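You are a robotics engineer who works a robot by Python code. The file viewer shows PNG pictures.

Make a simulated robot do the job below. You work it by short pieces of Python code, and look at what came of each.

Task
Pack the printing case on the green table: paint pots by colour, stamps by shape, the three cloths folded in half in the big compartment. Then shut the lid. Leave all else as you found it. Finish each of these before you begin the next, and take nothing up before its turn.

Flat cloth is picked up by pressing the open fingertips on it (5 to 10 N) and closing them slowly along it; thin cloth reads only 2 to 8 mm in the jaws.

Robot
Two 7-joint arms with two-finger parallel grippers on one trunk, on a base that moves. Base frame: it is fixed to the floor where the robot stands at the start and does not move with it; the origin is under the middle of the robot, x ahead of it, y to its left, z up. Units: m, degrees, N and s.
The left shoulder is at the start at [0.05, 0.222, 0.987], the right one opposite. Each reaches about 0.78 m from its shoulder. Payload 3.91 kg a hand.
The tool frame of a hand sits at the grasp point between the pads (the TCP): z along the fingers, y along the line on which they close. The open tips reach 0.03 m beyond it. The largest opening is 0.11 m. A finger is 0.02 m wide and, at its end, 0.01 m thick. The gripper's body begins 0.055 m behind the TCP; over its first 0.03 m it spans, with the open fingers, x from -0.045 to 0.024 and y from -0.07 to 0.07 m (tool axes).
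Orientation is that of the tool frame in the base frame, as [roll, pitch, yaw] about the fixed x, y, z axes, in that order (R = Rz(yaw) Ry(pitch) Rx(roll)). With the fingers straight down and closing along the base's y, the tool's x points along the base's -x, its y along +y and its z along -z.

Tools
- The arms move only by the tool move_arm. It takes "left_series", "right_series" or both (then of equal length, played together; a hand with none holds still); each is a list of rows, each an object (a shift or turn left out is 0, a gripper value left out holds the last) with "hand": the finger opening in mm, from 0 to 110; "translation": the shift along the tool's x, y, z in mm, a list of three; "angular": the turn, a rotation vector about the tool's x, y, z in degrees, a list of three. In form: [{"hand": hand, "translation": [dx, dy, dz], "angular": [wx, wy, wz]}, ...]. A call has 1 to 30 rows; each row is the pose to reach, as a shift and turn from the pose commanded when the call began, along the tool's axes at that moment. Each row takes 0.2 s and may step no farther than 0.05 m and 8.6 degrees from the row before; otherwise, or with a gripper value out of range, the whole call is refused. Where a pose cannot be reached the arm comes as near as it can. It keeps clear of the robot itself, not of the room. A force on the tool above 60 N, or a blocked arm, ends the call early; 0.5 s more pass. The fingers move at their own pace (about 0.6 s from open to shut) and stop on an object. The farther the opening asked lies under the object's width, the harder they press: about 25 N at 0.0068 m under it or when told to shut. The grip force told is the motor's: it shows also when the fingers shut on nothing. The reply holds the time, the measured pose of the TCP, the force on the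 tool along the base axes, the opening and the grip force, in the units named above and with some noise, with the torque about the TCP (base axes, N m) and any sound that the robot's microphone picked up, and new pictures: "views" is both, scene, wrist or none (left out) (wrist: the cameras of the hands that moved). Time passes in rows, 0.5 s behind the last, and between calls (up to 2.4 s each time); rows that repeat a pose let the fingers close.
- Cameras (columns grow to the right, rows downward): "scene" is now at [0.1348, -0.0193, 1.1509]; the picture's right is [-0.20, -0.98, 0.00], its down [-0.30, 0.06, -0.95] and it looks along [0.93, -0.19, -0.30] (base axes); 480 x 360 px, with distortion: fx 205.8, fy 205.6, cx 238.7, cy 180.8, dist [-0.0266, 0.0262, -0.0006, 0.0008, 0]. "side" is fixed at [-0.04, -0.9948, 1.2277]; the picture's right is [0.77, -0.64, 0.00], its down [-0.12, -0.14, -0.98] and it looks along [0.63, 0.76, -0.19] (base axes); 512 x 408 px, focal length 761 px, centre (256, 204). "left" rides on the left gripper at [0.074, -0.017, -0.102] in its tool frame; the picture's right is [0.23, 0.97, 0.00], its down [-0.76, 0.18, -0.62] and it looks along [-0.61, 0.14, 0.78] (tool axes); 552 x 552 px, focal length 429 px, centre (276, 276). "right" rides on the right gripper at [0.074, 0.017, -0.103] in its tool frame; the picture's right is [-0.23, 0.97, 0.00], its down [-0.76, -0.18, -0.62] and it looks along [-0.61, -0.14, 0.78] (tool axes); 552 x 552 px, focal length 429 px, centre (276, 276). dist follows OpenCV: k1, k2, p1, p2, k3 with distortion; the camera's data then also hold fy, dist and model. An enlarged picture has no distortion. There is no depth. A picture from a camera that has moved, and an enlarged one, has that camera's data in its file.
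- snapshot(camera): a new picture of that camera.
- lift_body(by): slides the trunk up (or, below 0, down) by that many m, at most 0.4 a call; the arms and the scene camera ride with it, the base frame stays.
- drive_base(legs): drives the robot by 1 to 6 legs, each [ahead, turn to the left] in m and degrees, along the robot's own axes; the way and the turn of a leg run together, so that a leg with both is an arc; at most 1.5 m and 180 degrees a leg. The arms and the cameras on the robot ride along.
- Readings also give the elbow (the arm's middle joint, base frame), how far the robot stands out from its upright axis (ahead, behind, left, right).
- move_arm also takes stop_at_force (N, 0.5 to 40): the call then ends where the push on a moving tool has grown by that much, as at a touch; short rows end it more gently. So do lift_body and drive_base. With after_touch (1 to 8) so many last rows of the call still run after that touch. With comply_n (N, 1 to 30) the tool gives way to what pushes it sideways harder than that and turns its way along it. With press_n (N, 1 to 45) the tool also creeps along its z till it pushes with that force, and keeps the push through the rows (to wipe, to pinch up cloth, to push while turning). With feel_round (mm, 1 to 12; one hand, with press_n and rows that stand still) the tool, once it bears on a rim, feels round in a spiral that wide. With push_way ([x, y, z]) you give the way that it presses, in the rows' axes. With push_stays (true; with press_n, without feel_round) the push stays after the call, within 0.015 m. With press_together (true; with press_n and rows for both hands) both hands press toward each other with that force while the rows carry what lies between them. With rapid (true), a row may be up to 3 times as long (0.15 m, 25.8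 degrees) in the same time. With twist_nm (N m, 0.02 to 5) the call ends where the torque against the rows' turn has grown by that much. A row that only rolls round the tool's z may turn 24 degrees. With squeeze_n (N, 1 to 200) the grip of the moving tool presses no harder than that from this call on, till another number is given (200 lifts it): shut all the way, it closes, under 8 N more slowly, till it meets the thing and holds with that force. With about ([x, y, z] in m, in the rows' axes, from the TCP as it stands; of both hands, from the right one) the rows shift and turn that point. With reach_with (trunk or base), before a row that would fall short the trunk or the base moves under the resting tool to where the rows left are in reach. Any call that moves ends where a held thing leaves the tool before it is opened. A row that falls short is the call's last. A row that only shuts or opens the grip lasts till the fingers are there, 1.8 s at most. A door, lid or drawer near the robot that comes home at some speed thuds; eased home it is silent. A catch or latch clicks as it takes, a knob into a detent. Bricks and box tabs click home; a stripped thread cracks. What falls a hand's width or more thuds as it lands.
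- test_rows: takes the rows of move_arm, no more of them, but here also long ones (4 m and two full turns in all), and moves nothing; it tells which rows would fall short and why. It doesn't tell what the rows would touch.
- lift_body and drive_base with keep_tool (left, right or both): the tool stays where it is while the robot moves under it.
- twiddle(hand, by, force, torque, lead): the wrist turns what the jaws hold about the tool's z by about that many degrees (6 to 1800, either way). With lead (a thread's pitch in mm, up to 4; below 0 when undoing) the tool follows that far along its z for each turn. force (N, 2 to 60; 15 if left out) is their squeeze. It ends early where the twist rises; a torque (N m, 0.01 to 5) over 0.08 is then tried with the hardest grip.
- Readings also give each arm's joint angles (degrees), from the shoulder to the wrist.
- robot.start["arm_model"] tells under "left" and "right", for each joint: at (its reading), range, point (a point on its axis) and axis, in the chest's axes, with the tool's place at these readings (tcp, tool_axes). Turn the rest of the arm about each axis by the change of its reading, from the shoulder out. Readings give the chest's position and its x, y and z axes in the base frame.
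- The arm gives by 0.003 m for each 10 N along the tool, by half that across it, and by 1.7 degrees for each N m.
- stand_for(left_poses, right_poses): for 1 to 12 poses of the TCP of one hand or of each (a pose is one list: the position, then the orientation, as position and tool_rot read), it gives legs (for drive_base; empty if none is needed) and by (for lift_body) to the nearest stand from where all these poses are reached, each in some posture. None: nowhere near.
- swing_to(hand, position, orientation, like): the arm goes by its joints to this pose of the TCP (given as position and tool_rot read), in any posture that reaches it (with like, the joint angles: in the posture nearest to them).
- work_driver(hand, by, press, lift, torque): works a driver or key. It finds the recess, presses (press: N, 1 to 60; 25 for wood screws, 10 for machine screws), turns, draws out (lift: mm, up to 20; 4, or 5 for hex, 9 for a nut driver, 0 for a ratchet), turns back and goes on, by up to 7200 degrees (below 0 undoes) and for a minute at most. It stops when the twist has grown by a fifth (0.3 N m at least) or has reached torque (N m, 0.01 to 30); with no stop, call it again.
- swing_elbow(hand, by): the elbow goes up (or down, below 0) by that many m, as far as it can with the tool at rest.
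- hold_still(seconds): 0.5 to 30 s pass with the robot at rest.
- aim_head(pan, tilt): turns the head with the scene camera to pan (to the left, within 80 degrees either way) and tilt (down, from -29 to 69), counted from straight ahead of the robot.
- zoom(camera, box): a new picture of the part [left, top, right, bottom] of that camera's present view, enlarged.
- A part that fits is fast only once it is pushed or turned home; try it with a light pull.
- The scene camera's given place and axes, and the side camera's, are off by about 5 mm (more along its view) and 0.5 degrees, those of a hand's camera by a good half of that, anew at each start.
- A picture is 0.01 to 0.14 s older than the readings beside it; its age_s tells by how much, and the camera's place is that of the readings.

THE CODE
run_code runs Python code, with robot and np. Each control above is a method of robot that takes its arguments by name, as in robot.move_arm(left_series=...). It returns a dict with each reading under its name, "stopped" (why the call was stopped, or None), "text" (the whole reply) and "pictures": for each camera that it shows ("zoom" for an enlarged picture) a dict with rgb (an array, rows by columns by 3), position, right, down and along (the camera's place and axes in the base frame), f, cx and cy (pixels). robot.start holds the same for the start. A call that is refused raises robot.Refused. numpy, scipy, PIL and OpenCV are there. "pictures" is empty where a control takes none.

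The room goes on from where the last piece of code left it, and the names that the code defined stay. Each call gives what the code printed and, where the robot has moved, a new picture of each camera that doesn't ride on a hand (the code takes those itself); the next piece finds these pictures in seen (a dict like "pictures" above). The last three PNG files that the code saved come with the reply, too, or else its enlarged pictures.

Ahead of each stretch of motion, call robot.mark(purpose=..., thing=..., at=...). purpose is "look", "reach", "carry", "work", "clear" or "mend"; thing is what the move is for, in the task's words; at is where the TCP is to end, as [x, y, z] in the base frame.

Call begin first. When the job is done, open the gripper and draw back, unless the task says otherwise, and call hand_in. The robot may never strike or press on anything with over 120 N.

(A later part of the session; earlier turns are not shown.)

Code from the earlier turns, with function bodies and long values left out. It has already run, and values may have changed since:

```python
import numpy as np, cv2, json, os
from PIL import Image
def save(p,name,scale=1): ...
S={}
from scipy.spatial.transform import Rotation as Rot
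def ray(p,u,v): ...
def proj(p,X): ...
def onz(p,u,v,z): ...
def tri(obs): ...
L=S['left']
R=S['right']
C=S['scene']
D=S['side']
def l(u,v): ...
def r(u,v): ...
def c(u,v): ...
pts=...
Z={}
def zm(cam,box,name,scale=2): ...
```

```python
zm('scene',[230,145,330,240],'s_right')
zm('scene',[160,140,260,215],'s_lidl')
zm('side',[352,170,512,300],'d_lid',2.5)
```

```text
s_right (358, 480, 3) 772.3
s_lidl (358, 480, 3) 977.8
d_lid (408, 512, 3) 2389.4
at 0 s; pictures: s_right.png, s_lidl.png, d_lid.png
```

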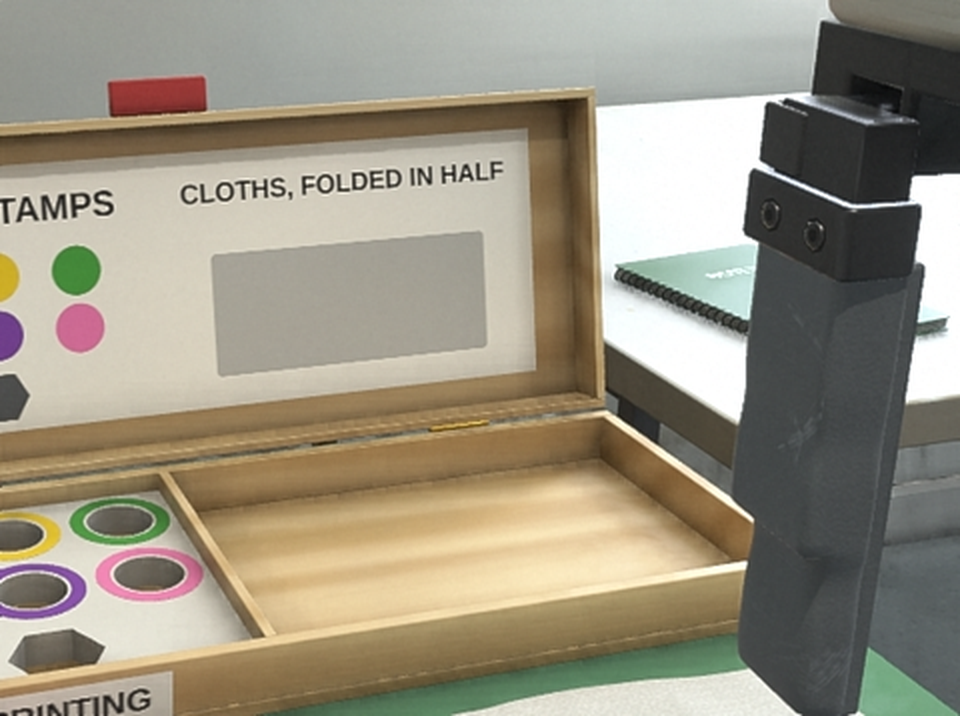

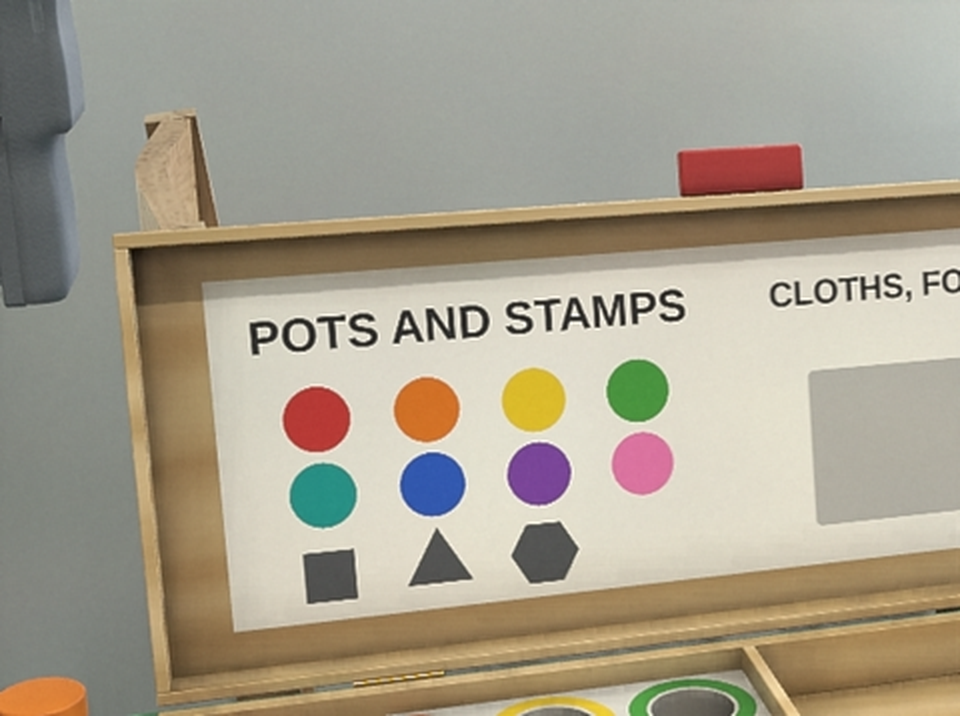

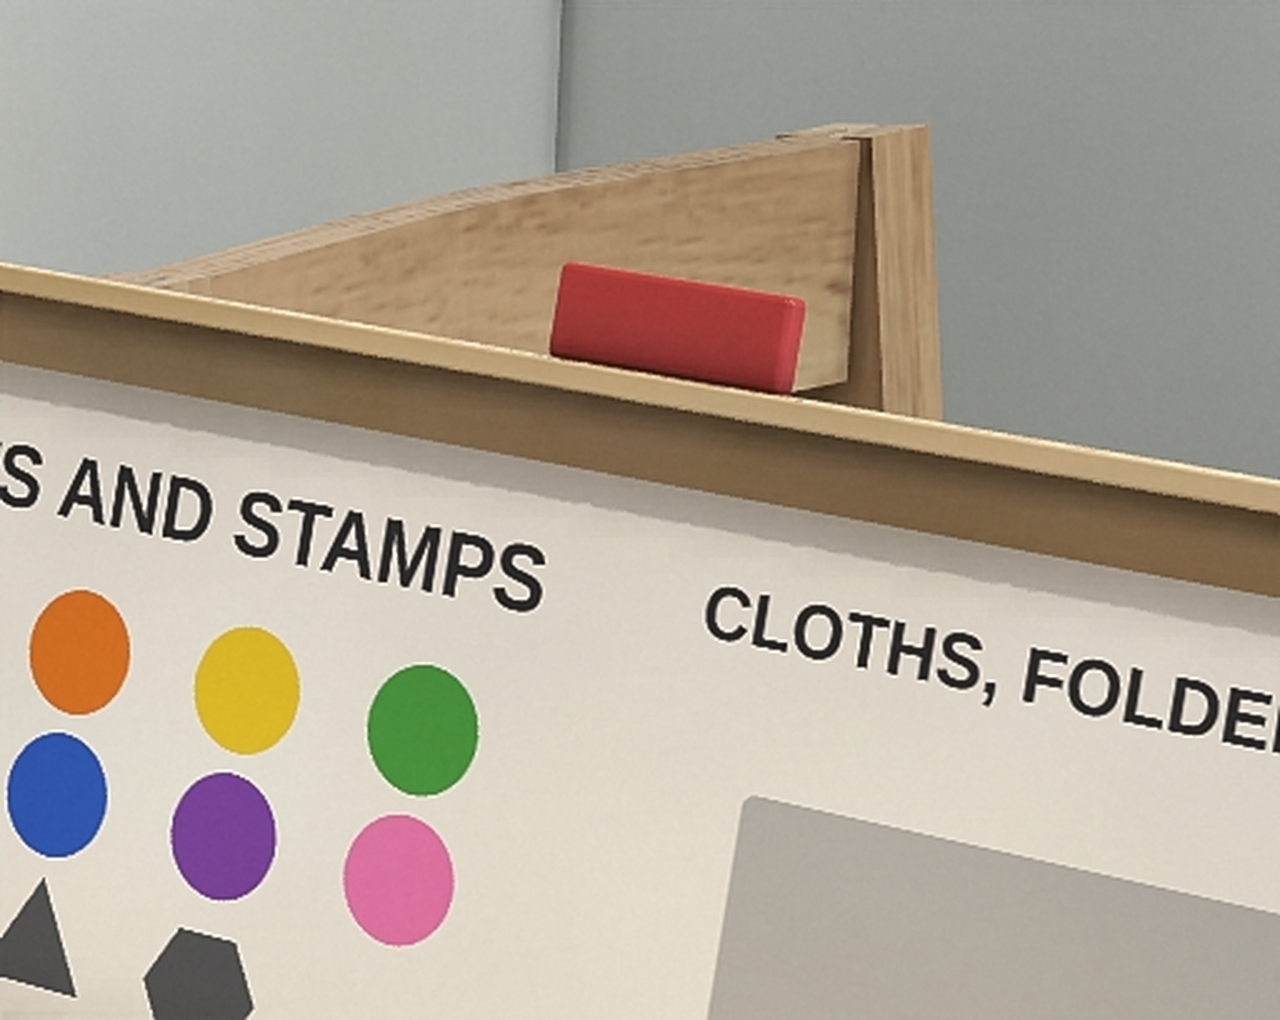

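```python
from scipy.optimize import least_squares
OBS=[]  # (group, pic, name, u, v, sigma_px)
def add(group,pic,scale,d,sig=1.0):
    for k,(u,v) in d.items():
        OBS.append((group,pic,k,(u+.5)/scale-.5+OFF,(v+.5)/scale-.5+OFF,sig))
OFF=0.5  # pixel-centre convention: cx=w/2 means centre between pixels
add('scene',Z['s_pots'],2,dict(p_yellow=(119,413),p_teal=(228,283),p_green=(188,216),p_red=(357,194),p_pink=(441,242),p_purple=(575,129),p_blue=(762,205),p_orange=(820,123),
  k_sq=(364,375),k_hex=(661,317),k_tri=(610,186),cy_fr=(767,542),cp_fl=(925,505),
  sq_a=(319,434),sq_b=(337,475),sq_c=(437,435),sq_d=(415,400),hx_a=(608,388),hx_b=(639,412),hx_c=(703,402),hx_d=(737,370),hx_e=(700,343),tr_a=(560,250),tr_b=(653,257),tr_c=(651,212)))
add('side',Z['d_pots'],2.5,dict(p_yellow=(151,415),p_teal=(397,363),p_green=(489,301),p_red=(627,339),p_pink=(586,404),p_purple=(902,365),p_blue=(860,499),p_orange=(1097,461),
  k_sq=(313,469),k_hex=(565,538),k_tri=(797,425),cy_fr=(418,821),cp_fl=(567,871),sq_b=(240,571),sq_c=(341,581),sq_d=(391,551),hx_b=(486,647),hx_c=(550,661),hx_d=(627,651),hx_e=(645,626),tr_a=(735,501),tr_b=(782,542),
  w_teal=(1047,705),h_sq_fl=(875,731),h_sq_fr=(966,764),h_tr_f=(1122,802),box_nl_top=(652,720),box_nl_bot=(654,855),lab_tl=(793,792)))
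add('left',Z['l_pots'],2,dict(p_yellow=(988,525),p_teal=(860,756),p_pink=(583,754),p_blue=(124,686),k_hex=(280,474),k_sq=(685,490),cy_fr=(170,67),
  sq_b=(724,362),sq_c=(597,392),sq_a=(746,455),sq_d=(623,482),hx_b=(330,347),hx_c=(237,345),hx_a=(371,404),hx_d=(192,401),tr_b=(301,682),tr_a=(426,735)))
add('scene',Z['s_wells'],2,dict(w_red=(180,289),w_orange=(331,268),w_yellow=(477,249),w_green=(617,230),w_teal=(187,364),w_blue=(349,341),w_purple=(505,318),w_pink=(655,297),
  h_sq_fl=(144,434),h_sq_fr=(242,421),h_tr_f=(361,388),h_hx_l=(475,407),h_hx_fl=(495,374),h_hx_fr=(556,366),h_hx_r=(600,391),cp_fl=(79,641),cp_fr=(799,540),cw_fl=(893,509),box_nl_top=(79,493),box_nl_bot=(88,596),lab_tl=(244,492),lab_tr=(685,420),lab_br=(686,479),lab_bl=(248,553),
  div_ft=(679,167),div_nt=(815,374),div_fb=(700,218),box_fl_top=(82,234)))
add('side',Z['d_wells'],2.5,dict(w_red=(548,423),w_orange=(707,474),w_yellow=(876,529),w_green=(1057,588),w_teal=(398,472),w_blue=(557,527),w_purple=(727,585),w_pink=(909,648),
  h_sq_fl=(241,495),h_sq_fr=(324,525),h_tr_f=(466,559),h_hx_fl=(588,613),h_hx_fr=(656,638),cp_fr=(580,911),cw_fl=(721,951),lab_tl=(170,550),lab_tr=(595,711),lab_br=(595,806),lab_bl=(170,640),div_ft=(1240,556),div_nt=(787,746),box_fl_top=(540,331),
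  li_teal=(838,113),li_blue=(967,145),li_purple=(1103,179),li_lab_bl=(698,270),li_tri=(957,212),lid_bl=(552,317)))
add('left',Z['l_wells'],2,dict(w_teal=(838,703),w_blue=(560,671),w_purple=(277,640),h_sq_fl=(920,563),h_sq_fr=(762,544),h_sq_nl=(926,440),h_sq_nr=(761,420),h_tr_f=(552,551),h_tr_l=(652,421),h_tr_r=(430,395),h_hx_l=(358,434),h_hx_fl=(313,502),cp_fl=(1068,210),box_nl_bot=(1048,304),lab_tl=(767,354),lab_bl=(789,285)))
add('scene',Z['s_lidl'],2,dict(li_teal=(323,495),li_blue=(433,484),li_purple=(539,473),li_pink=(642,463),li_orange=(427,409),li_yellow=(533,399),li_green=(637,390),li_lab_bl=(233,631),li_tri=(437,527),tab_l=(679,152),tab_r=(801,146),tab_lb=(680,195),tab_rb=(802,188),lid_tl=(114,236),lid_bl=(159,703)))
add('side',Z['d_lid'],2.5,dict(li_blue=(57,795),li_purple=(223,836),li_pink=(399,880),li_orange=(80,652),li_yellow=(247,690),li_green=(423,730),tab_l=(565,264),tab_r=(793,301),tab_lb=(551,354),tab_rb=(780,393)))
add('side',D,3,dict(lid_tl=(921,593),cy_nr=(174,1133),cp_nl=(219,1153),cy_fl=(308,926)),1.0)
add('left',L,2,dict(cy_nr=(575,15),cp_nl=(495,11),cy_nl=(1063,93)),1.0)
add('right',R,2,dict(cp_nr=(681,349),cw_nl=(588,386),tb_nr=(102,492)),1.0)
add('scene',C,3,dict(cy_nr=(444,1033),cp_nl=(505,1006),cp_nr=(840,932),cw_nl=(899,910),cw_nr=(1139,842),cy_fl=(186,839),tb_nr=(1198,846)),1.0)
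GR=['scene','side','left','right']
def corr(p,e):
    Rm=np.stack([p['right'],p['down'],p['along']],1)
    u,_,vt=np.linalg.svd(Rm);Rm=u@vt
    q=dict(p);q['position']=np.array(p['position'])+Rm@e[:3]
    R2=Rm@Rot.from_rotvec(e[3:]).as_matrix()
    q['right'],q['down'],q['along']=R2.T
    return q
SIG={'scene':[.004,.004,.007]+[.007]*3,'side':[.004,.004,.007]+[.007]*3,'left':[.002,.002,.003]+[.004]*3,'right':[.002,.002,.003]+[.004]*3}
def BA(OBS,extra=None,verbose=True):
    from collections import defaultdict
    by=defaultdict(list)
    for o in OBS: by[o[2]].append(o)
    names=[k for k in by if len({id(o[1]) if o[0] in('left','right') else (o[0],tuple(np.round(o[1]['position'],2))) for o in by[k]})>=2 and len({tuple(np.round(o[1]['position'],2)) for o in by[k]})>=2]
    X0=np.array([tri([(o[1],o[3],o[4]) for o in by[k]])[0] for k in names]);ix={k:i for i,k in enumerate(names)}
    pics=defaultdict(list)
    for o in OBS:
        if o[2] in ix: pics[id(o[1])].append(o)
    PP=[(GR.index(v[0][0]),v[0][1],np.array([ix[o[2]] for o in v]),np.array([[o[3],o[4]] for o in v]),np.array([o[5] for o in v])) for v in pics.values()]
    sg=np.array([SIG[g] for g in GR])
    def res(x):
        E=x[:24].reshape(4,6);X=x[24:].reshape(-1,3);out=[]
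        for g,p,i,uv,s in PP: out.append(((proj(corr(p,E[g]),X[i])-uv)/s[:,None]).ravel())
        out.append((E/sg).ravel())
        if extra: out.append(np.array(extra({k:X[ix[k]] for k in names},E)))
        return np.concatenate(out)
    s=least_squares(res,np.r_[np.zeros(24),X0.ravel()],x_scale=.001,loss='soft_l1',f_scale=1.5)
    E=s.x[:24].reshape(4,6);X={k:s.x[24:].reshape(-1,3)[ix[k]] for k in names}
    for g,p,i,uv,sg_ in PP:
        rr=proj(corr(p,E[g]),s.x[24:].reshape(-1,3)[i])-uv
        for a,b,c_ in zip(i,rr,sg_):
            if np.linalg.norm(b)/c_>2.5 and verbose:print('big',GR[g],names[a],b)
    cov=np.linalg.inv(s.jac.T@s.jac);sd=np.sqrt(np.diag(cov))
    return X,dict(zip(GR,E)),sd[:24].reshape(4,6)
def ex(X,E):
    o=[]
    for pre in('w_','p_'):
        zs=np.array([v[2] for k,v in X.items() if k.startswith(pre)]);o+=list((zs-zs.mean())/.0003)
    zs=np.array([v[2] for k,v in X.items() if k[:3] in('cy_','cp_','cw_')]);o+=list((zs-zs.mean())/.001)
    return o
X,E,sd=BA(OBS,ex)
for k in sorted(X):print(k,X[k])
for g in GR:print(g,E[g][:3]*1000,np.degrees(E[g][3:]))
print(sd)
```

```text
big scene hx_d [-1.4359 -2.5917]
big scene box_nl_top [0.1192 4.3798]
box_fl_top [0.9516 0.079  0.7563]
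box_nl_bot [0.7471 0.0647 0.719 ]
box_nl_top [0.7473 0.0643 0.7569]
cp_fl [0.7207 0.0657 0.7208]
cp_fr [ 0.7246 -0.1836  0.7201]
cp_nl [0.469  0.0622 0.72  ]
cp_nr [ 0.4732 -0.1847  0.7203]
cw_fl [ 0.7349 -0.2222  0.7204]
cw_nl [ 0.4831 -0.2375  0.7203]
cy_fl [0.6897 0.367  0.7201]
cy_fr [0.7126 0.1198 0.7205]
cy_nr [0.4616 0.0999 0.72  ]
div_ft [ 0.9641 -0.1896  0.7561]
div_nt [ 0.7755 -0.2031  0.7556]
h_hx_fl [ 0.8181 -0.0857  0.7447]
h_hx_fr [ 0.8205 -0.11    0.7444]
h_hx_l [ 0.7957 -0.0753  0.7455]
h_sq_fl [0.8055 0.0467 0.7443]
h_sq_fr [0.8073 0.0116 0.7446]
h_tr_f [ 0.8203 -0.034   0.7446]
hx_a [0.784  0.1863 0.7456]
hx_b [0.7714 0.1728 0.7414]
hx_c [0.776  0.1503 0.7414]
hx_d [0.7964 0.1426 0.7416]
hx_e [0.8148 0.1588 0.7416]
k_hex [0.7914 0.1647 0.7696]
k_sq [0.7741 0.2632 0.7694]
k_tri [0.9089 0.2104 0.7691]
lab_bl [0.75   0.0098 0.7256]
lab_br [ 0.7613 -0.1498  0.7261]
lab_tl [0.7501 0.0101 0.7512]
lab_tr [ 0.7611 -0.1495  0.7516]
li_blue [ 1.0073 -0.0466  0.8333]
li_green [ 1.0223 -0.1455  0.8677]
li_lab_bl [0.9893 0.0477 0.7759]
li_orange [ 1.0146 -0.0462  0.8678]
li_pink [ 1.0151 -0.146   0.8332]
li_purple [ 1.0111 -0.0963  0.8334]
li_teal [1.0041 0.0035 0.8332]
li_tri [ 1.0032 -0.0472  0.8136]
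li_yellow [ 1.0186 -0.0956  0.8677]
lid_bl [0.9568 0.0794 0.7593]
lid_tl [0.9992 0.0821 0.9603]
p_blue [0.8761 0.1415 0.7687]
p_green [0.9193 0.3822 0.7688]
p_orange [0.9539 0.1277 0.7688]
p_pink [0.8736 0.2683 0.7687]
p_purple [0.9736 0.2408 0.7687]
p_red [0.9265 0.3185 0.7687]
p_teal [0.8568 0.342  0.7687]
p_yellow [0.7686 0.3411 0.7687]
sq_a [0.7816 0.2862 0.7422]
sq_b [0.7537 0.2702 0.7419]
sq_c [0.7694 0.2418 0.743 ]
sq_d [0.7979 0.2585 0.7417]
tab_l [ 1.0353 -0.17    0.9791]
tab_lb [ 1.0322 -0.1696  0.9588]
tab_r [ 1.0385 -0.2293  0.979 ]
tab_rb [ 1.0357 -0.2292  0.959 ]
tb_nr [ 0.489  -0.5373  0.7171]
tr_a [0.9042 0.2339 0.7418]
tr_b [0.8906 0.1935 0.7417]
w_blue [ 0.8569 -0.0314  0.7446]
w_green [ 0.9303 -0.154   0.7446]
w_orange [ 0.9213 -0.0264  0.7446]
w_pink [ 0.8664 -0.1588  0.7446]
w_purple [ 0.8617 -0.0951  0.7446]
w_red [0.9163 0.0372 0.7445]
w_teal [0.8525 0.0324 0.7446]
w_yellow [ 0.9256 -0.0902  0.7446]
scene [-0.1362 -3.2486  6.3356] [-0.0551  0.1603  0.4118]
side [ 1.1921  0.0355 -1.5502] [-0.0078  0.2494 -0.1319]
left [ 0.7707 -1.2142 -1.348 ] [0.1369 0.0544 0.1459]
right [0.0695 0.2768 1.4441] [-0.0439  0.063  -0.0721]
[[0.0022 0.0025 0.0025 0.003  0.0031 0.0021]
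 [0.0034 0.0031 0.006  0.0022 0.0029 0.0022]
 [0.0018 0.002  0.0026 0.0034 0.0033 0.0026]
 [0.0018 0.0018 0.003  0.0036 0.0036 0.004 ]]
at 0 s; pictures: none, as the robot has not moved
```

```python
def cp(g,p):return corr(p,E[g])
def oz(g,p,sc,u,v,z):return onz(cp(g,p),(u+.5)/sc,(v+.5)/sc,z)
def top(g,p,z,x0,x1,y0,y1,res=.00025,grid=.01):
    # top view on the plane z: rows = -x (far at top), columns = -y
    q=cp(g,p) if g else p
    xs=np.arange(x1,x0,-res);ys=np.arange(y1,y0,-res)
    G=np.stack(list(np.meshgrid(xs,ys,indexing='ij'))+[np.full((len(xs),len(ys)),z)],-1)
    uv=(proj(q,G)-.5).astype(np.float32)
    return cv2.remap(q['rgb'],uv[...,0],uv[...,1],cv2.INTER_CUBIC)
# diameters
for nm,k,(u0,u1,v) in [('cap yel','p_yellow',(87,215,425)),('body yel','p_yellow',(92,214,500)),('cap blue','p_blue',(792,928,510)),('body blue','p_blue',(796,925,600)),('knob hex','k_hex',(528,602,560)),('stem','k_hex',(541,590,615)),('well','w_teal',(974,1119,705))]:
    p=Z['d_pots'];d=(X[k]-p['position'])@p['along'];x=(X[k]-p['position'])@p['right']/d
    print(nm,(u1-u0)/2.5/p['f']*d/np.sqrt(1+x*x))
for nm,g,p,sc,u,v in [('tab left edge','left',L,2,1104,165),('','left',L,2,935,490),('','left',L,2,806,735),('near','left',L,2,1104,68),('near','left',L,2,755,0),('near','right',R,2,1104,205),('far','scene',Z['s_pots'],2,250,221),('far','scene',Z['s_pots'],2,920,137),('left','scene',Z['s_pots'],2,0,468),('right edge','right',R,2,283,730),('cy_nl','left',L,2,1063,93),('cw_nr','scene',C,3,1139,842),('cw_fr','scene',C,3,965,700)]:
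    print(nm,oz(g,p,sc,u,v,.719))
print('wall corner',tri([(cp('scene',C),378/3,400/3),(cp('side',D),1270/3,350/3)]))
o,d=ray(cp('scene',C),378/3,400/3);o2,d2=ray(cp('side',D),1270/3,350/3)
t=np.linalg.solve(np.stack([d[:2],-d2[:2]],1),o2[:2]-o[:2]);print(o+d*t[0])
for nm,u,v,z in [('box fr top',607,411,.756),('inner fr top',604,416,.756),('floor fr',600,458,.725),('floor fl',205,511,.725),('near top',745,562,.756),('near in div',275,633,.756),('div far',172,473,.756),('right top',752,514,.756),('right floor',720,552,.725)]:
    print(nm,oz('scene',Z['s_right'],2,u,v,z))
print('floor',tri([(cp('scene',Z['s_right']),600/2,458/2),(cp('scene',Z['s_right']),600/2,458/2)]) if 0 else oz('side',Z['d_wells'],2.5,1240,655,.725))
Image.fromarray(top('left',Z['l_wells'],.7446,.75,.91,-.13,.08,.0002)).save('a.png')
Image.fromarray(top('scene',C,.719,.40,1.1,-.6,.5,.001)).save('b.png')
```

```text
cap yel 0.0374898477389057
body yel 0.035732511126144485
cap blue 0.03815612800723315
body blue 0.03619220965391968
knob hex 0.020225667665580097
stem 0.013392671832613848
well 0.03819327532780927
tab left edge [0.4643 0.3886 0.719 ]
 [0.6735 0.4047 0.719 ]
 [0.9316 0.4232 0.719 ]
near [0.4244 0.3608 0.719 ]
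near [0.4367 0.1818 0.719 ]
near [0.4456 0.0228 0.719 ]
far [1.0086 0.4028 0.719 ]
far [1.0299 0.0927 0.719 ]
left [0.8207 0.4154 0.719 ]
right edge [ 0.7165 -0.5216  0.719 ]
cy_nl [0.4389 0.3475 0.719 ]
cw_nr [ 0.5029 -0.4862  0.719 ]
cw_fr [ 0.7476 -0.4688  0.719 ]
wall corner (array([1.9056, 0.5047, 1.0398]), [np.float64(15.3), np.float64(15.3)])
[1.9055 0.5045 1.0246]
box fr top [ 0.993  -0.4874  0.756 ]
inner fr top [ 0.9859 -0.4817  0.756 ]
floor fr [ 0.9887 -0.4829  0.725 ]
floor fl [ 0.9701 -0.2137  0.725 ]
near top [ 0.7912 -0.4634  0.756 ]
near in div [ 0.776  -0.2033  0.756 ]
div far [ 0.9627 -0.1918  0.756 ]
right top [ 0.8403 -0.4976  0.756 ]
right floor [ 0.8558 -0.4906  0.725 ]
floor [ 0.9702 -0.1861  0.725 ]
at 0 s; pictures: a.png, b.png
```

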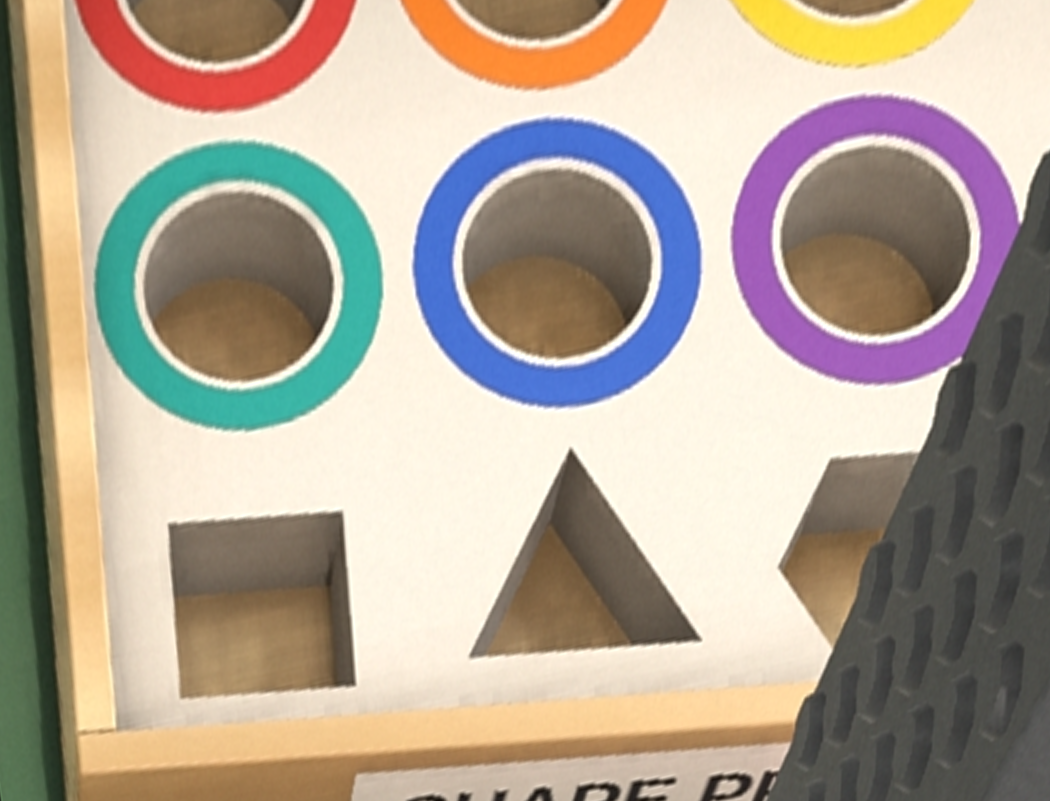

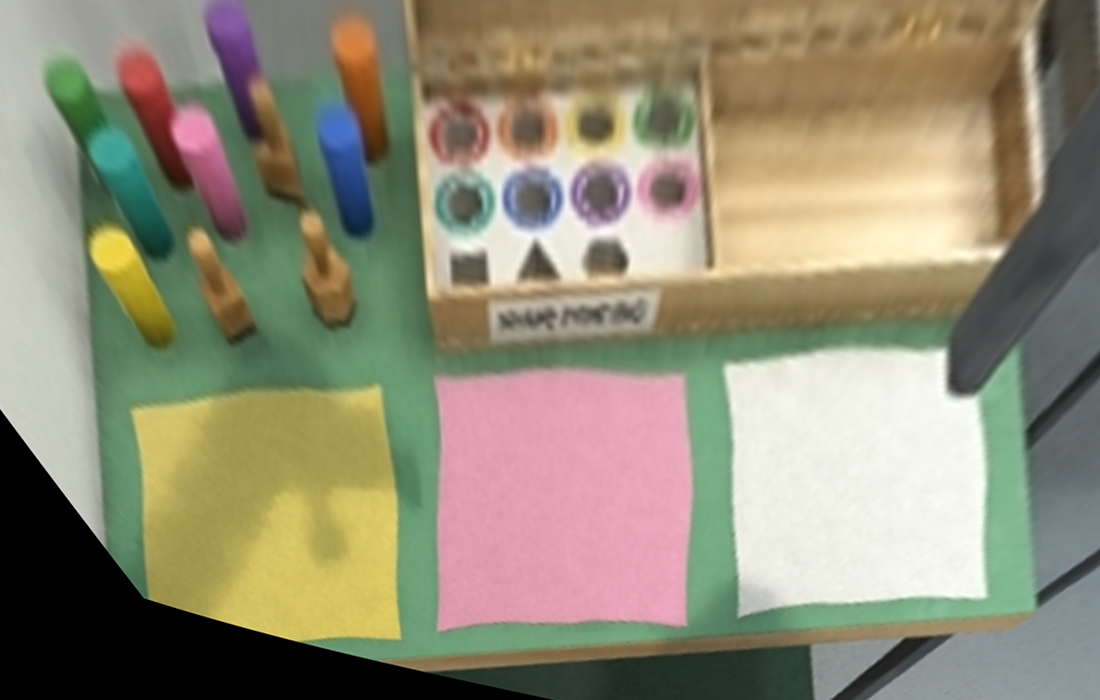

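```python
robot.mark(purpose='look',thing='green table',at=robot.start['left_position'])
st=robot.aim_head(pan=0,tilt=54)
print(st['text'])
C2=st['pictures']['scene'];save(C2,'a.png',3)
print({a:b for a,b in C2.items() if a!='rgb'})
```

```text
time_s: 1.4
left_position: [0.4874, 0.0944, 1.0975]
left_tool_rot: [180.0, 0.0, -179.9]
left_ft_force: [0.0, 0.0, 0.0]
left_torque: [-0.01, -0.01, 0.0]
left_grip_width: 0.11
left_grasp_force: 0.0
left_joint angles: [139.9, 6.4, -127.4, 51.0, -35.3, 103.0, -146.0]
left_elbow: [0.251, 0.239, 1.207]
right_position: [0.3353, -0.2245, 1.0423]
right_tool_rot: [-180.0, 0.1, 180.0]
right_ft_force: [0.0, 0.1, 0.1]
right_torque: [-0.01, -0.01, 0.0]
right_grip_width: 0.11
right_grasp_force: 0.1
right_joint angles: [153.4, 49.5, -119.0, 108.1, -47.2, 100.3, -127.9]
right_elbow: [0.151, -0.437, 1.167]
trunk travel left (down, up): [-0.229, 0.253]
robot x, y, heading: [0.0008, 0.0015, 0.2]
stands out: [0.54, 0.29, 0.31, 0.51]
chest position: [0.0, -0.0, 0.987]
chest axes: [[1.0, 0.0, 0.0], [0.0, 1.0, 0.0], [0.0, 0.0, 1.0]]
head pan, tilt: [0.0, 53.9]
{'position': array([0.1153, 0.    , 1.0947]), 'right': array([-0.0004, -1.    ,  0.    ]), 'down': array([-0.808 ,  0.0003, -0.5891]), 'along': array([ 0.5891, -0.0002, -0.808 ]), 'f': 205.8, 'cx': 238.7, 'cy': 180.8, 'fy': 205.6, 'dist': array([-0.0266,  0.0262, -0.0006,  0.0008,  0.    ]), 'model': 'radial', 'age_s': 0.106}
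at 1 s; pictures: scene, side, a.png
```

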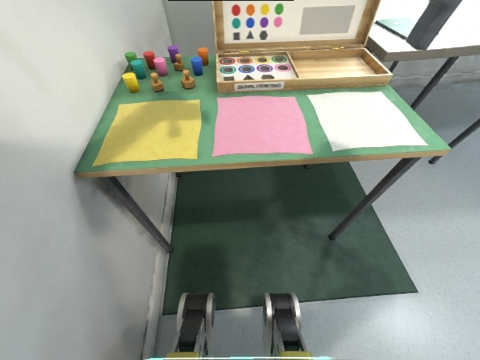

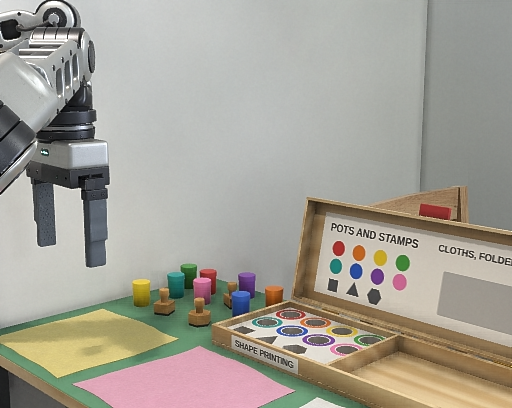

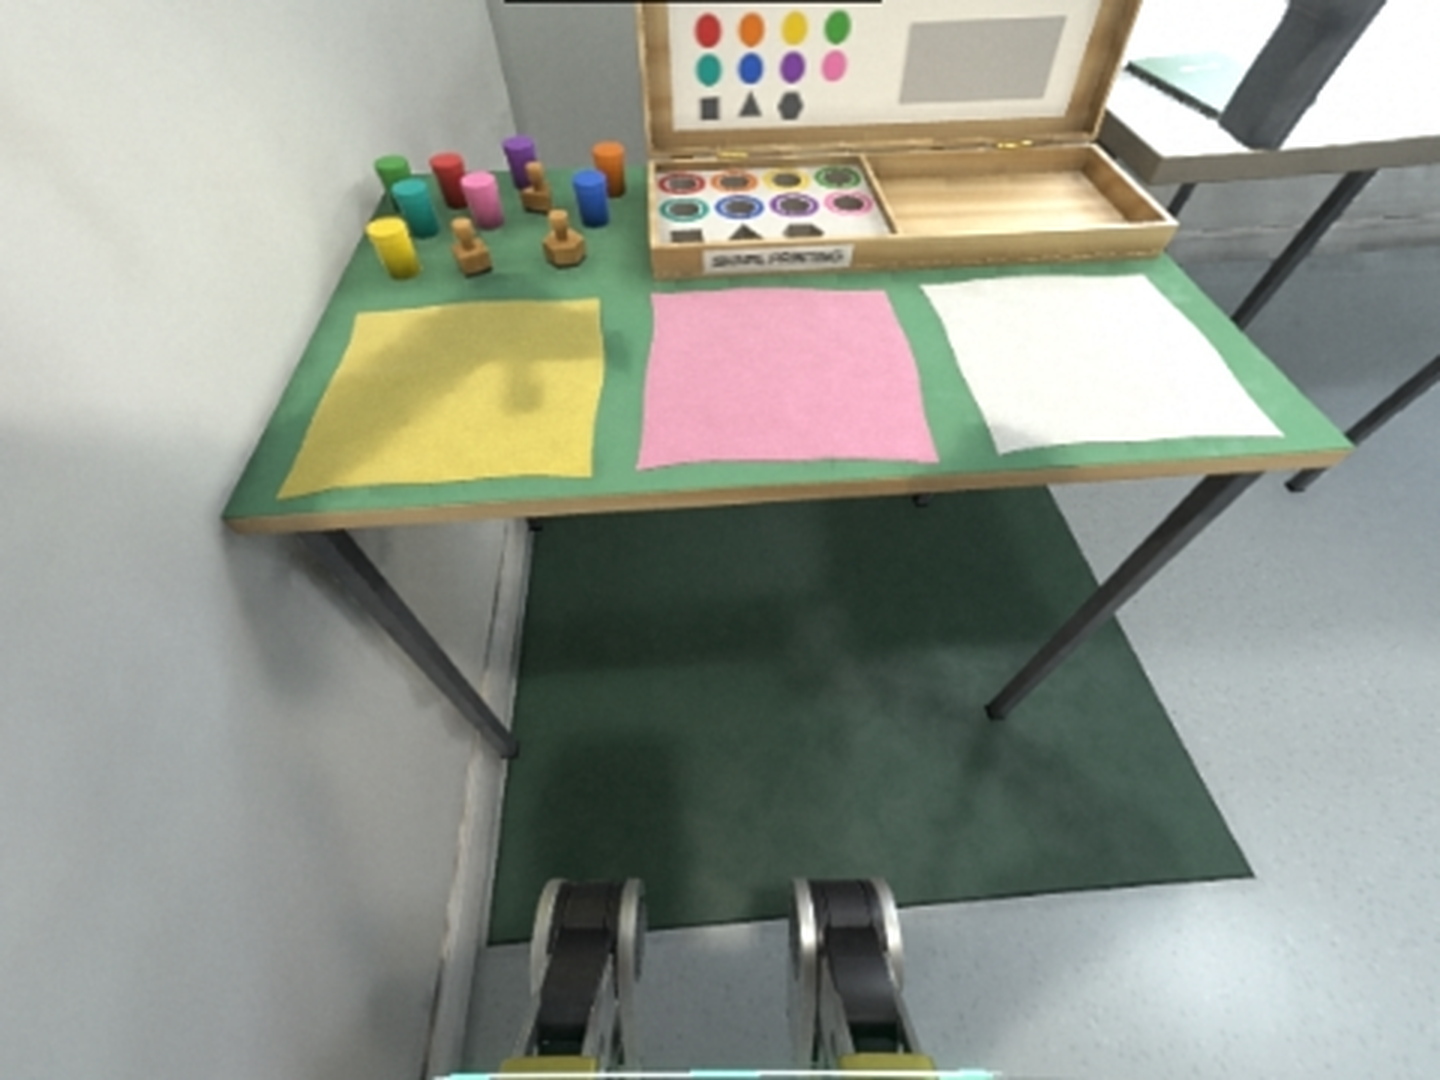

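```python
AM=robot.start['arm_model']
def fk(side,q,chest=(0,0,.987),Rc=np.eye(3)):
    m=AM[side];Rm=np.eye(3);t=np.zeros(3);P=[];A=[]
    for i in range(7):
        p=Rm@np.array(m['point'][i])+t;a=Rm@np.array(m['axis'][i]);a/=np.linalg.norm(a)
        P.append(p);A.append(a)
        Ri=Rot.from_rotvec(a*np.radians(q[i]-m['at'][i])).as_matrix()
        Rm=Ri@Rm;t=Ri@(t-p)+p
    tcp=Rm@np.array(m['tcp'])+t;Rt=Rm@np.array(m['tool_axes']).T
    c=np.array(chest)
    return Rc@tcp+c,Rc@Rt,np.array(P)@Rc.T+c,np.array(A)@Rc.T
def Rz(a):return Rot.from_euler('z',a,degrees=True).as_matrix()
def rpy(Rm):return Rot.from_matrix(Rm).as_euler('xyz',degrees=True)
def Rof(e):return Rot.from_euler('xyz',e,degrees=True).as_matrix()
def Rtop(az,tilt):
    # camera on the far/top side, fingers leaning toward azimuth az
    t=np.radians(tilt);z=np.array([np.sin(t),0,-np.cos(t)]);x=np.array([np.cos(t),0,np.sin(t)])
    return Rz(az)@np.stack([x,np.cross(z,x),z],1)
def ik(side,pos,Rm,q0,chest,Rc,wq=1e-4):
    lo,hi=np.array(AM[side]['range']).T
    def f(q):
        p,R_,P,A=fk(side,q,chest,Rc)
        return np.r_[(p-pos)*100,Rot.from_matrix(R_@Rm.T).as_rotvec()*20,(q-q0)*wq]
    s=least_squares(f,np.clip(q0,lo+1,hi-1),bounds=(lo,hi))
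    return s.x,np.linalg.norm(s.fun[:6])
print(fk('left',st['left_joint angles'])[:3])
print(rpy(Rtop(0,35)))
t=robot.test_rows(left_series=[dict(hand=55,translation=[0,0,100],angular=[0,0,0]),dict(hand=55,translation=[-50,0,200],angular=[0,0,90])])
print({k:v for k,v in t.items() if k!='pictures'})
def pose(contact,az,tilt,d=.021):
    Rm=Rtop(az,tilt);return list(np.array(contact)-Rm[:,2]*d)+list(rpy(Rm))
ps=[pose([.919,.382,.763],50,35),pose([.974,.241,.763],15,35),pose([.93,-.154,.769],-22,35),pose([.769,.341,.763],35,35),pose([.93,-.154,.82],-22,35)]
t=robot.stand_for(left_poses=[[float(a) for a in p] for p in ps]);print({k:v for k,v in t.items() if k!='pictures'})
```

```text
(array([0.4873, 0.0945, 1.098 ]), array([[-1.    , -0.0013,  0.0012],
       [-0.0013,  1.    , -0.0019],
       [-0.0012, -0.0019, -1.    ]]), array([[0.05  , 0.1578, 0.987 ],
       [0.05  , 0.2222, 0.987 ],
       [0.1072, 0.2322, 1.0548],
       [0.2509, 0.2396, 1.2068],
       [0.3287, 0.2013, 1.2435],
       [0.487 , 0.0948, 1.288 ],
       [0.4872, 0.0947, 1.233 ]]))
[180. -35.   0.]
{'stopped': None, 'text': 'left hand would fall short: row 2 (row 2: joint 7 at its end (1 is at the shoulder); short by 0.055 m and 45.0 degrees; another posture of the arm reaches the last pose; with reach_with the robot looks for a place from which the rows are in reach)', 'left hand would fall short': 'row 2 (row 2: joint 7 at its end (1 is at the shoulder); short by 0.055 m and 45.0 degrees; another posture of the arm reaches the last pose; with reach_with the robot looks for a place from which the rows are in reach)'}
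{'stopped': None, 'text': 'legs: [[0.225, 0.0], [0.0, -60.0]]\nby: 0.0', 'legs': [[0.225, 0.0], [0.0, -60.0]], 'by': 0.0}
at 1 s; pictures: scene, side
```

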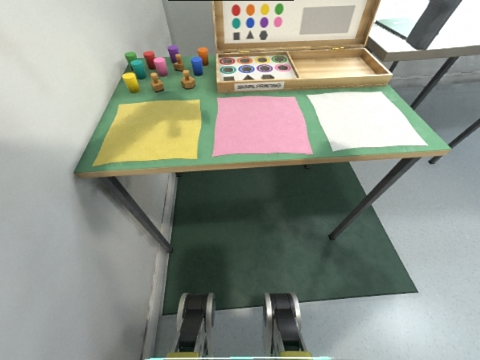

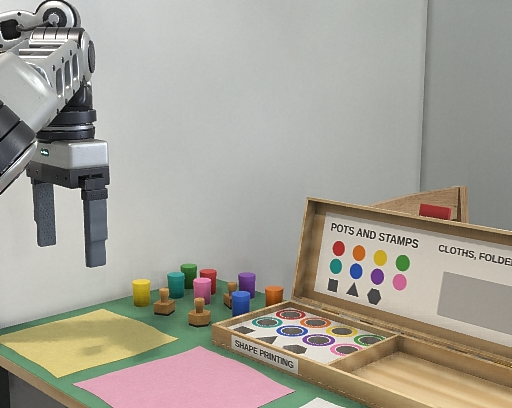

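```python
def wall(x):return .5045-(1.9055-x)*.0752
def family(side,pos,Rm,chest,Rc):
    m=AM[side];sh=np.array(chest)+Rc@np.array(m['point'][1]);w=pos-Rm[:,2]*.19
    return np.linalg.norm(w-sh),w,sh
B=(.275,-.11,-5);chest=(B[0],B[1],.987);Rc=Rz(B[2])
q=np.array([120,20,-120,50,-35,70,30.])
for nm,cn,az,tl in [('yellow',[.769,.341,.763],30,35),('teal',[.857,.342,.763],30,35),('green',[.919,.382,.763],50,35),('purple',[.974,.241,.763],15,35),('orange',[.954,.128,.763],15,35),('wgreen',[.93,-.154,.769],-15,35),('wgreen up',[.93,-.154,.82],-15,35),('wteal',[.8525,.032,.769],0,35),('wsq',[.79,.028,.769],0,35)]:
    Rm=Rtop(az,tl);p=np.array(cn)-Rm[:,2]*.021
    qq,e=ik('left',p,Rm,q,chest,Rc);P=fk('left',qq,chest,Rc)[2]
    print(nm,round(family('left',p,Rm,chest,Rc)[0],3),qq.round(0),round(e,3),P[3],round(wall(P[3][0])-P[3][1],3))
```

```text
yellow 0.368 [ 116.   86. -127.  110. -126.   63.   70.] 0.0 [0.4067 0.3986 0.9916] -0.007
teal 0.447 [ 119.   65. -140.   89. -112.   50.   70.] 0.0 [0.4948 0.3586 1.0415] 0.04
green 0.532 [ 110.   44. -147.   58.  -89.   48.   74.] 0.0 [0.5749 0.2861 1.0474] 0.118
purple 0.526 [ 110.   35. -147.   61.  -77.   34.   46.] 0.0 [0.5975 0.2484 1.0562] 0.158
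orange 0.496 [ 113.   26. -147.   73.  -90.   38.   72.] 0.0 [0.6107 0.2032 1.08  ] 0.204
wgreen 0.524 [ 111.   -5. -145.   61.  -69.   31.   53.] 0.0 [0.6219 0.0461 1.0772] 0.362
wgreen up 0.522 [ 116.   -3. -141.   62.  -66.   37.   48.] 0.0 [0.6146 0.0562 1.1022] 0.351
wteal 0.397 [ 111.   37. -127.  103. -117.   53.   83.] 0.0 [0.5923 0.2537 1.0637] 0.152
wsq 0.337 [ 110.   43. -123.  118. -124.   62.   92.] 0.0 [0.5789 0.2787 1.0533] 0.126
at 1 s; pictures: none, as the robot has not moved
```

```python
def sweep(side,pos,Rm,chest,Rc,q0=None,angs=range(0,181,15)):
    # swivel 0 = elbow up, 90 = outward, 180 = down
    dd,w,sh=family(side,pos,Rm,chest,Rc);u=(w-sh)/dd
    up=np.array([0,0,1.])-u*u[2];up/=np.linalg.norm(up);out=np.cross(up,u)*(1 if side=='left' else -1)
    res=[];q=np.array([150,20,-150,60,-35,70,30.]) if q0 is None else q0.copy()
    lo,hi=np.array(AM[side]['range']).T
    for a in angs:
        n=np.cos(np.radians(a))*out-np.sin(np.radians(a))*up;m=np.cos(np.radians(a))*up+np.sin(np.radians(a))*out
        def f(q):
            p,R_,P,A=fk(side,q,chest,Rc);e=P[3]-sh
            return np.r_[(p-pos)*100,Rot.from_matrix(R_@Rm.T).as_rotvec()*20,np.arctan2(e@n,e@m)*10]
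        s=least_squares(f,q);q=s.x;P=fk(side,q,chest,Rc)[2]
        res.append((a,q.round(0),bool(np.all(q>lo)&np.all(q<hi)&(s.cost<1e-3)),P[3].round(3),round(wall(P[3][0])-P[3][1],3)))
    return res
for B in [(.275,-.11,-5),(.275,-.17,0)]:
  chest=(B[0],B[1],.987);Rc=Rz(B[2]);print(B)
  for nm,cn,az,tl in [('yellow',[.769,.341,.763],50,30),('green',[.919,.382,.763],50,35)]:
    Rm=Rtop(az,tl);p=np.array(cn)-Rm[:,2]*.021
    print(nm,family('left',p,Rm,chest,Rc)[0])
    for x in sweep('left',p,Rm,chest,Rc,angs=range(15,181,15)):print('  ',*x)
for s in('left','right'):
    p,Rm,P,A=fk(s,AM[s]['at']);dd,w,sh=family(s,p,Rm,(0,0,.987),np.eye(3));u=(w-sh)/dd
    up=np.array([0,0,1.])-u*u[2];up/=np.linalg.norm(up);out=np.cross(up,u)*(1 if s=='left' else -1);e=P[3]-sh
    print(s,np.degrees(np.arctan2(e@out,e@up)))
```

```text
(0.275, -0.11, -5)
yellow 0.3906727513502969
   15 [ 142.   31. -193.  104.  -89.   25.  104.] False [0.527 0.247 1.176] 0.154
   30 [ 145.   42. -185.  104.  -97.   37.  102.] False [0.504 0.295 1.154] 0.104
   45 [ 145.   54. -175.  104. -104.   49.   99.] False [0.483 0.335 1.12 ] 0.062
   60 [ 140.   65. -162.  104. -110.   61.   95.] False [0.465 0.365 1.075] 0.031
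   75 [ 122.   75. -135.  104. -117.   72.   90.] True [0.451 0.383 1.022] 0.012
   90 [  70.   79.  -75.  104. -125.   82.   83.] True [0.443 0.388 0.966] 0.007
   105 [  33.   71.  -30.  104. -133.   91.   76.] True [0.44  0.378 0.909] 0.016
   120 [  23.   60.  -11.  104. -143.   99.   67.] True [0.444 0.356 0.857] 0.038
   135 [  21.   49.   -0.  104. -154.  106.   56.] True [0.453 0.322 0.812] 0.073
   150 [  22.   37.    8.  104. -167.  110.   44.] False [0.468 0.279 0.777] 0.117
   165 [  25.   26.   16.  104. -180.  111.   32.] False [0.486 0.23  0.755] 0.168
   180 [  30.   15.   24.  104. -194.  109.   19.] False [0.508 0.177 0.748] 0.222
green 0.5318721127832766
   15 [ 116.   30. -177.   58.  -58.   34.   68.] False [0.597 0.234 1.08 ] 0.172
   30 [ 114.   37. -163.   58.  -75.   41.   73.] False [0.586 0.262 1.068] 0.143
   45 [ 110.   44. -148.   58.  -89.   48.   74.] False [0.575 0.285 1.048] 0.119
   60 [ 103.   49. -129.   58. -101.   55.   73.] True [0.566 0.303 1.023] 0.101
   75 [  94.   52. -109.   58. -113.   62.   71.] True [0.559 0.314 0.993] 0.09
   90 [  82.   53.  -86.   58. -125.   69.   67.] True [0.555 0.317 0.961] 0.086
   105 [  71.   52.  -64.   58. -136.   75.   62.] True [0.553 0.312 0.929] 0.091
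   120 [  62.   47.  -44.   58. -148.   79.   56.] True [0.555 0.299 0.899] 0.104
   135 [  56.   41.  -27.   58. -160.   82.   49.] True [0.559 0.279 0.874] 0.124
   150 [  53.   35.  -12.   58. -172.   84.   42.] False [0.567 0.255 0.854] 0.149
   165 [  52.   28.    2.   58. -184.   84.   35.] False [0.576 0.226 0.842] 0.178
   180 [  53.   21.   15.   58. -197.   83.   27.] False [0.586 0.196 0.837] 0.209
(0.275, -0.17, 0)
yellow 0.43182818247972
   15 [ 137.   32. -191.   93.  -76.   23.   84.] False [0.51  0.213 1.157] 0.186
   30 [ 138.   43. -181.   93.  -89.   34.   87.] False [0.485 0.254 1.137] 0.143
   45 [ 137.   53. -169.   93.  -98.   45.   86.] False [0.462 0.289 1.106] 0.107
   60 [ 130.   64. -153.   93. -106.   56.   83.] False [0.444 0.315 1.065] 0.08
   75 [ 112.   72. -125.   93. -114.   67.   79.] True [0.43  0.33  1.017] 0.064
   90 [  76.   74.  -80.   93. -123.   76.   73.] True [0.423 0.333 0.966] 0.06
   105 [  46.   69.  -41.   93. -132.   85.   66.] True [0.422 0.325 0.915] 0.068
   120 [  34.   60.  -20.   93. -142.   93.   58.] True [0.427 0.305 0.867] 0.088
   135 [  29.   49.   -6.   93. -153.   99.   49.] True [0.439 0.276 0.826] 0.118
   150 [  29.   38.    5.   93. -165.  103.   38.] False [0.456 0.238 0.794] 0.157
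   165 [  32.   28.   14.   93. -178.  104.   27.] False [0.478 0.195 0.775] 0.202
   180 [  35.   18.   23.   93. -191.  103.   16.] False [0.502 0.15  0.768] 0.249
green 0.5703492952973956
   15 [ 103.   29. -171.   35.  -43.   40.   47.] False [0.586 0.192 1.028] 0.214
   30 [ 102.   33. -156.   35.  -61.   43.   51.] False [0.578 0.207 1.021] 0.198
   45 [  99.   37. -140.   35.  -77.   48.   54.] True [0.571 0.219 1.01 ] 0.185
   60 [  95.   40. -123.   35.  -91.   52.   54.] True [0.565 0.229 0.996] 0.175
   75 [  89.   41. -105.   35. -105.   57.   53.] True [0.561 0.234 0.979] 0.169
   90 [  83.   42.  -87.   35. -118.   61.   51.] True [0.559 0.236 0.961] 0.167
   105 [  78.   41.  -69.   35. -131.   65.   48.] True [0.558 0.233 0.943] 0.17
   120 [  73.   39.  -51.   35. -144.   68.   45.] True [0.56  0.226 0.926] 0.177
   135 [  69.   35.  -35.   35. -157.   70.   40.] True [0.563 0.216 0.912] 0.188
   150 [  66.   31.  -19.   35. -170.   71.   36.] False [0.568 0.202 0.901] 0.202
   165 [  65.   27.   -4.   35. -182.   72.   31.] False [0.575 0.187 0.894] 0.218
   180 [  66.   23.   10.   35. -195.   71.   26.] False [0.582 0.17  0.892] 0.235
left 42.4010741919181
right 71.99639870407367
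at 1 s; pictures: none, as the robot has not moved
```

```python
for nm,b in [('s2_y',[85,80,215,177]),('s2_p',[200,80,320,170]),('s2_w',[300,75,440,180]),('s2_box',[275,20,400,110])]:
    Z[nm]=robot.zoom(camera='scene',box=b)['pictures']['zoom']
robot.mark(purpose='reach',thing='paint pots',at=[0.77,-0.126,1.0975])
st=robot.drive_base(legs=[[0.148,-62],[0.085,0],[0.148,62]])
print(st['text'])
save(st['pictures']['scene'],'a.png',3)
```

```text
time_s: 8.1
left_position: [0.7671, -0.1129, 1.0973]
left_tool_rot: [-180.0, 0.0, -178.7]
left_ft_force: [1.2, -0.8, -1.9]
left_torque: [0.11, 0.0, -0.05]
left_grip_width: 0.11
left_grasp_force: 0.1
left_joint angles: [139.8, 6.5, -127.2, 51.2, -35.5, 103.0, -145.9]
left_elbow: [0.528, 0.027, 1.207]
right_position: [0.622, -0.4351, 1.0422]
right_tool_rot: [180.0, 0.1, -178.7]
right_ft_force: [1.2, 0.4, 2.2]
right_torque: [-0.07, 0.13, -0.05]
right_grip_width: 0.11
right_grasp_force: 0.0
right_joint angles: [153.3, 49.6, -118.8, 108.2, -47.2, 100.3, -127.8]
right_elbow: [0.443, -0.652, 1.167]
trunk travel left (down, up): [-0.229, 0.253]
robot x, y, heading: [0.2812, -0.2165, 1.2]
stands out: [0.54, 0.29, 0.32, 0.51]
chest position: [0.2821, -0.2181, 0.987]
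chest axes: [[0.9998, 0.0216, -0.0002], [-0.0216, 0.9998, 0.0], [0.0002, 0.0, 1.0]]
head pan, tilt: [0.0, 53.9]
at 8 s; pictures: scene, side, a.png
```

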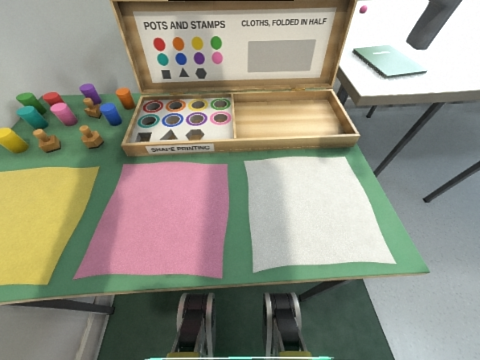

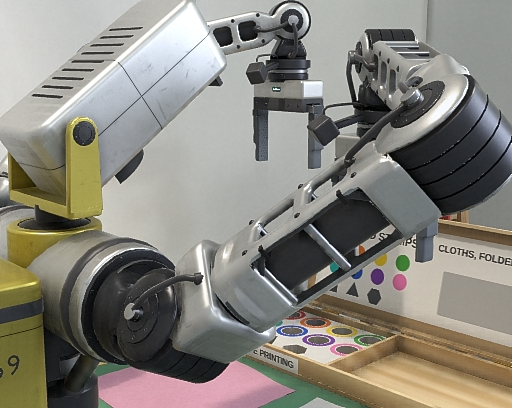

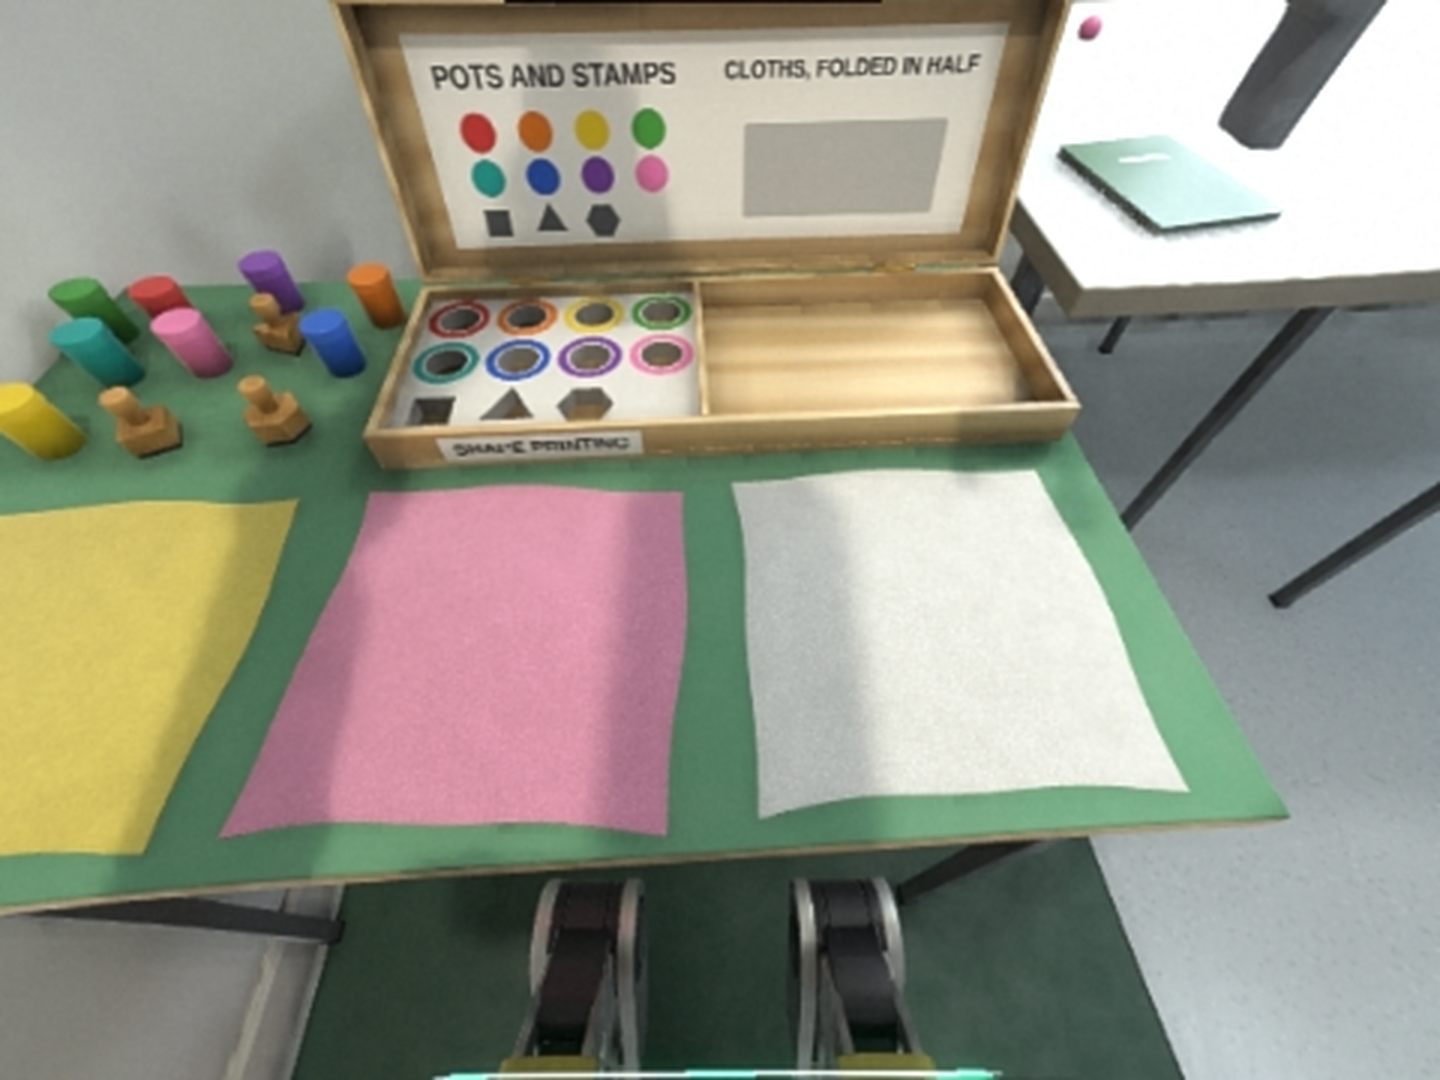

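```python
S3={c:robot.snapshot(camera=c)['pictures'][c] for c in('left','right','scene')}
save(S3['left'],'a.png',2);save(S3['right'],'b.png',2)
Z['s3_wells']=robot.zoom(camera='scene',box=[118,85,248,165])['pictures']['zoom']
Z['s3_pots']=robot.zoom(camera='scene',box=[0,70,140,170])['pictures']['zoom']
Z['s3_box']=robot.zoom(camera='scene',box=[225,75,365,165])['pictures']['zoom']
save(Z['s3_pots'],'c.png',2)
```

```text
at 8 s; pictures: a.png, b.png, c.png
```

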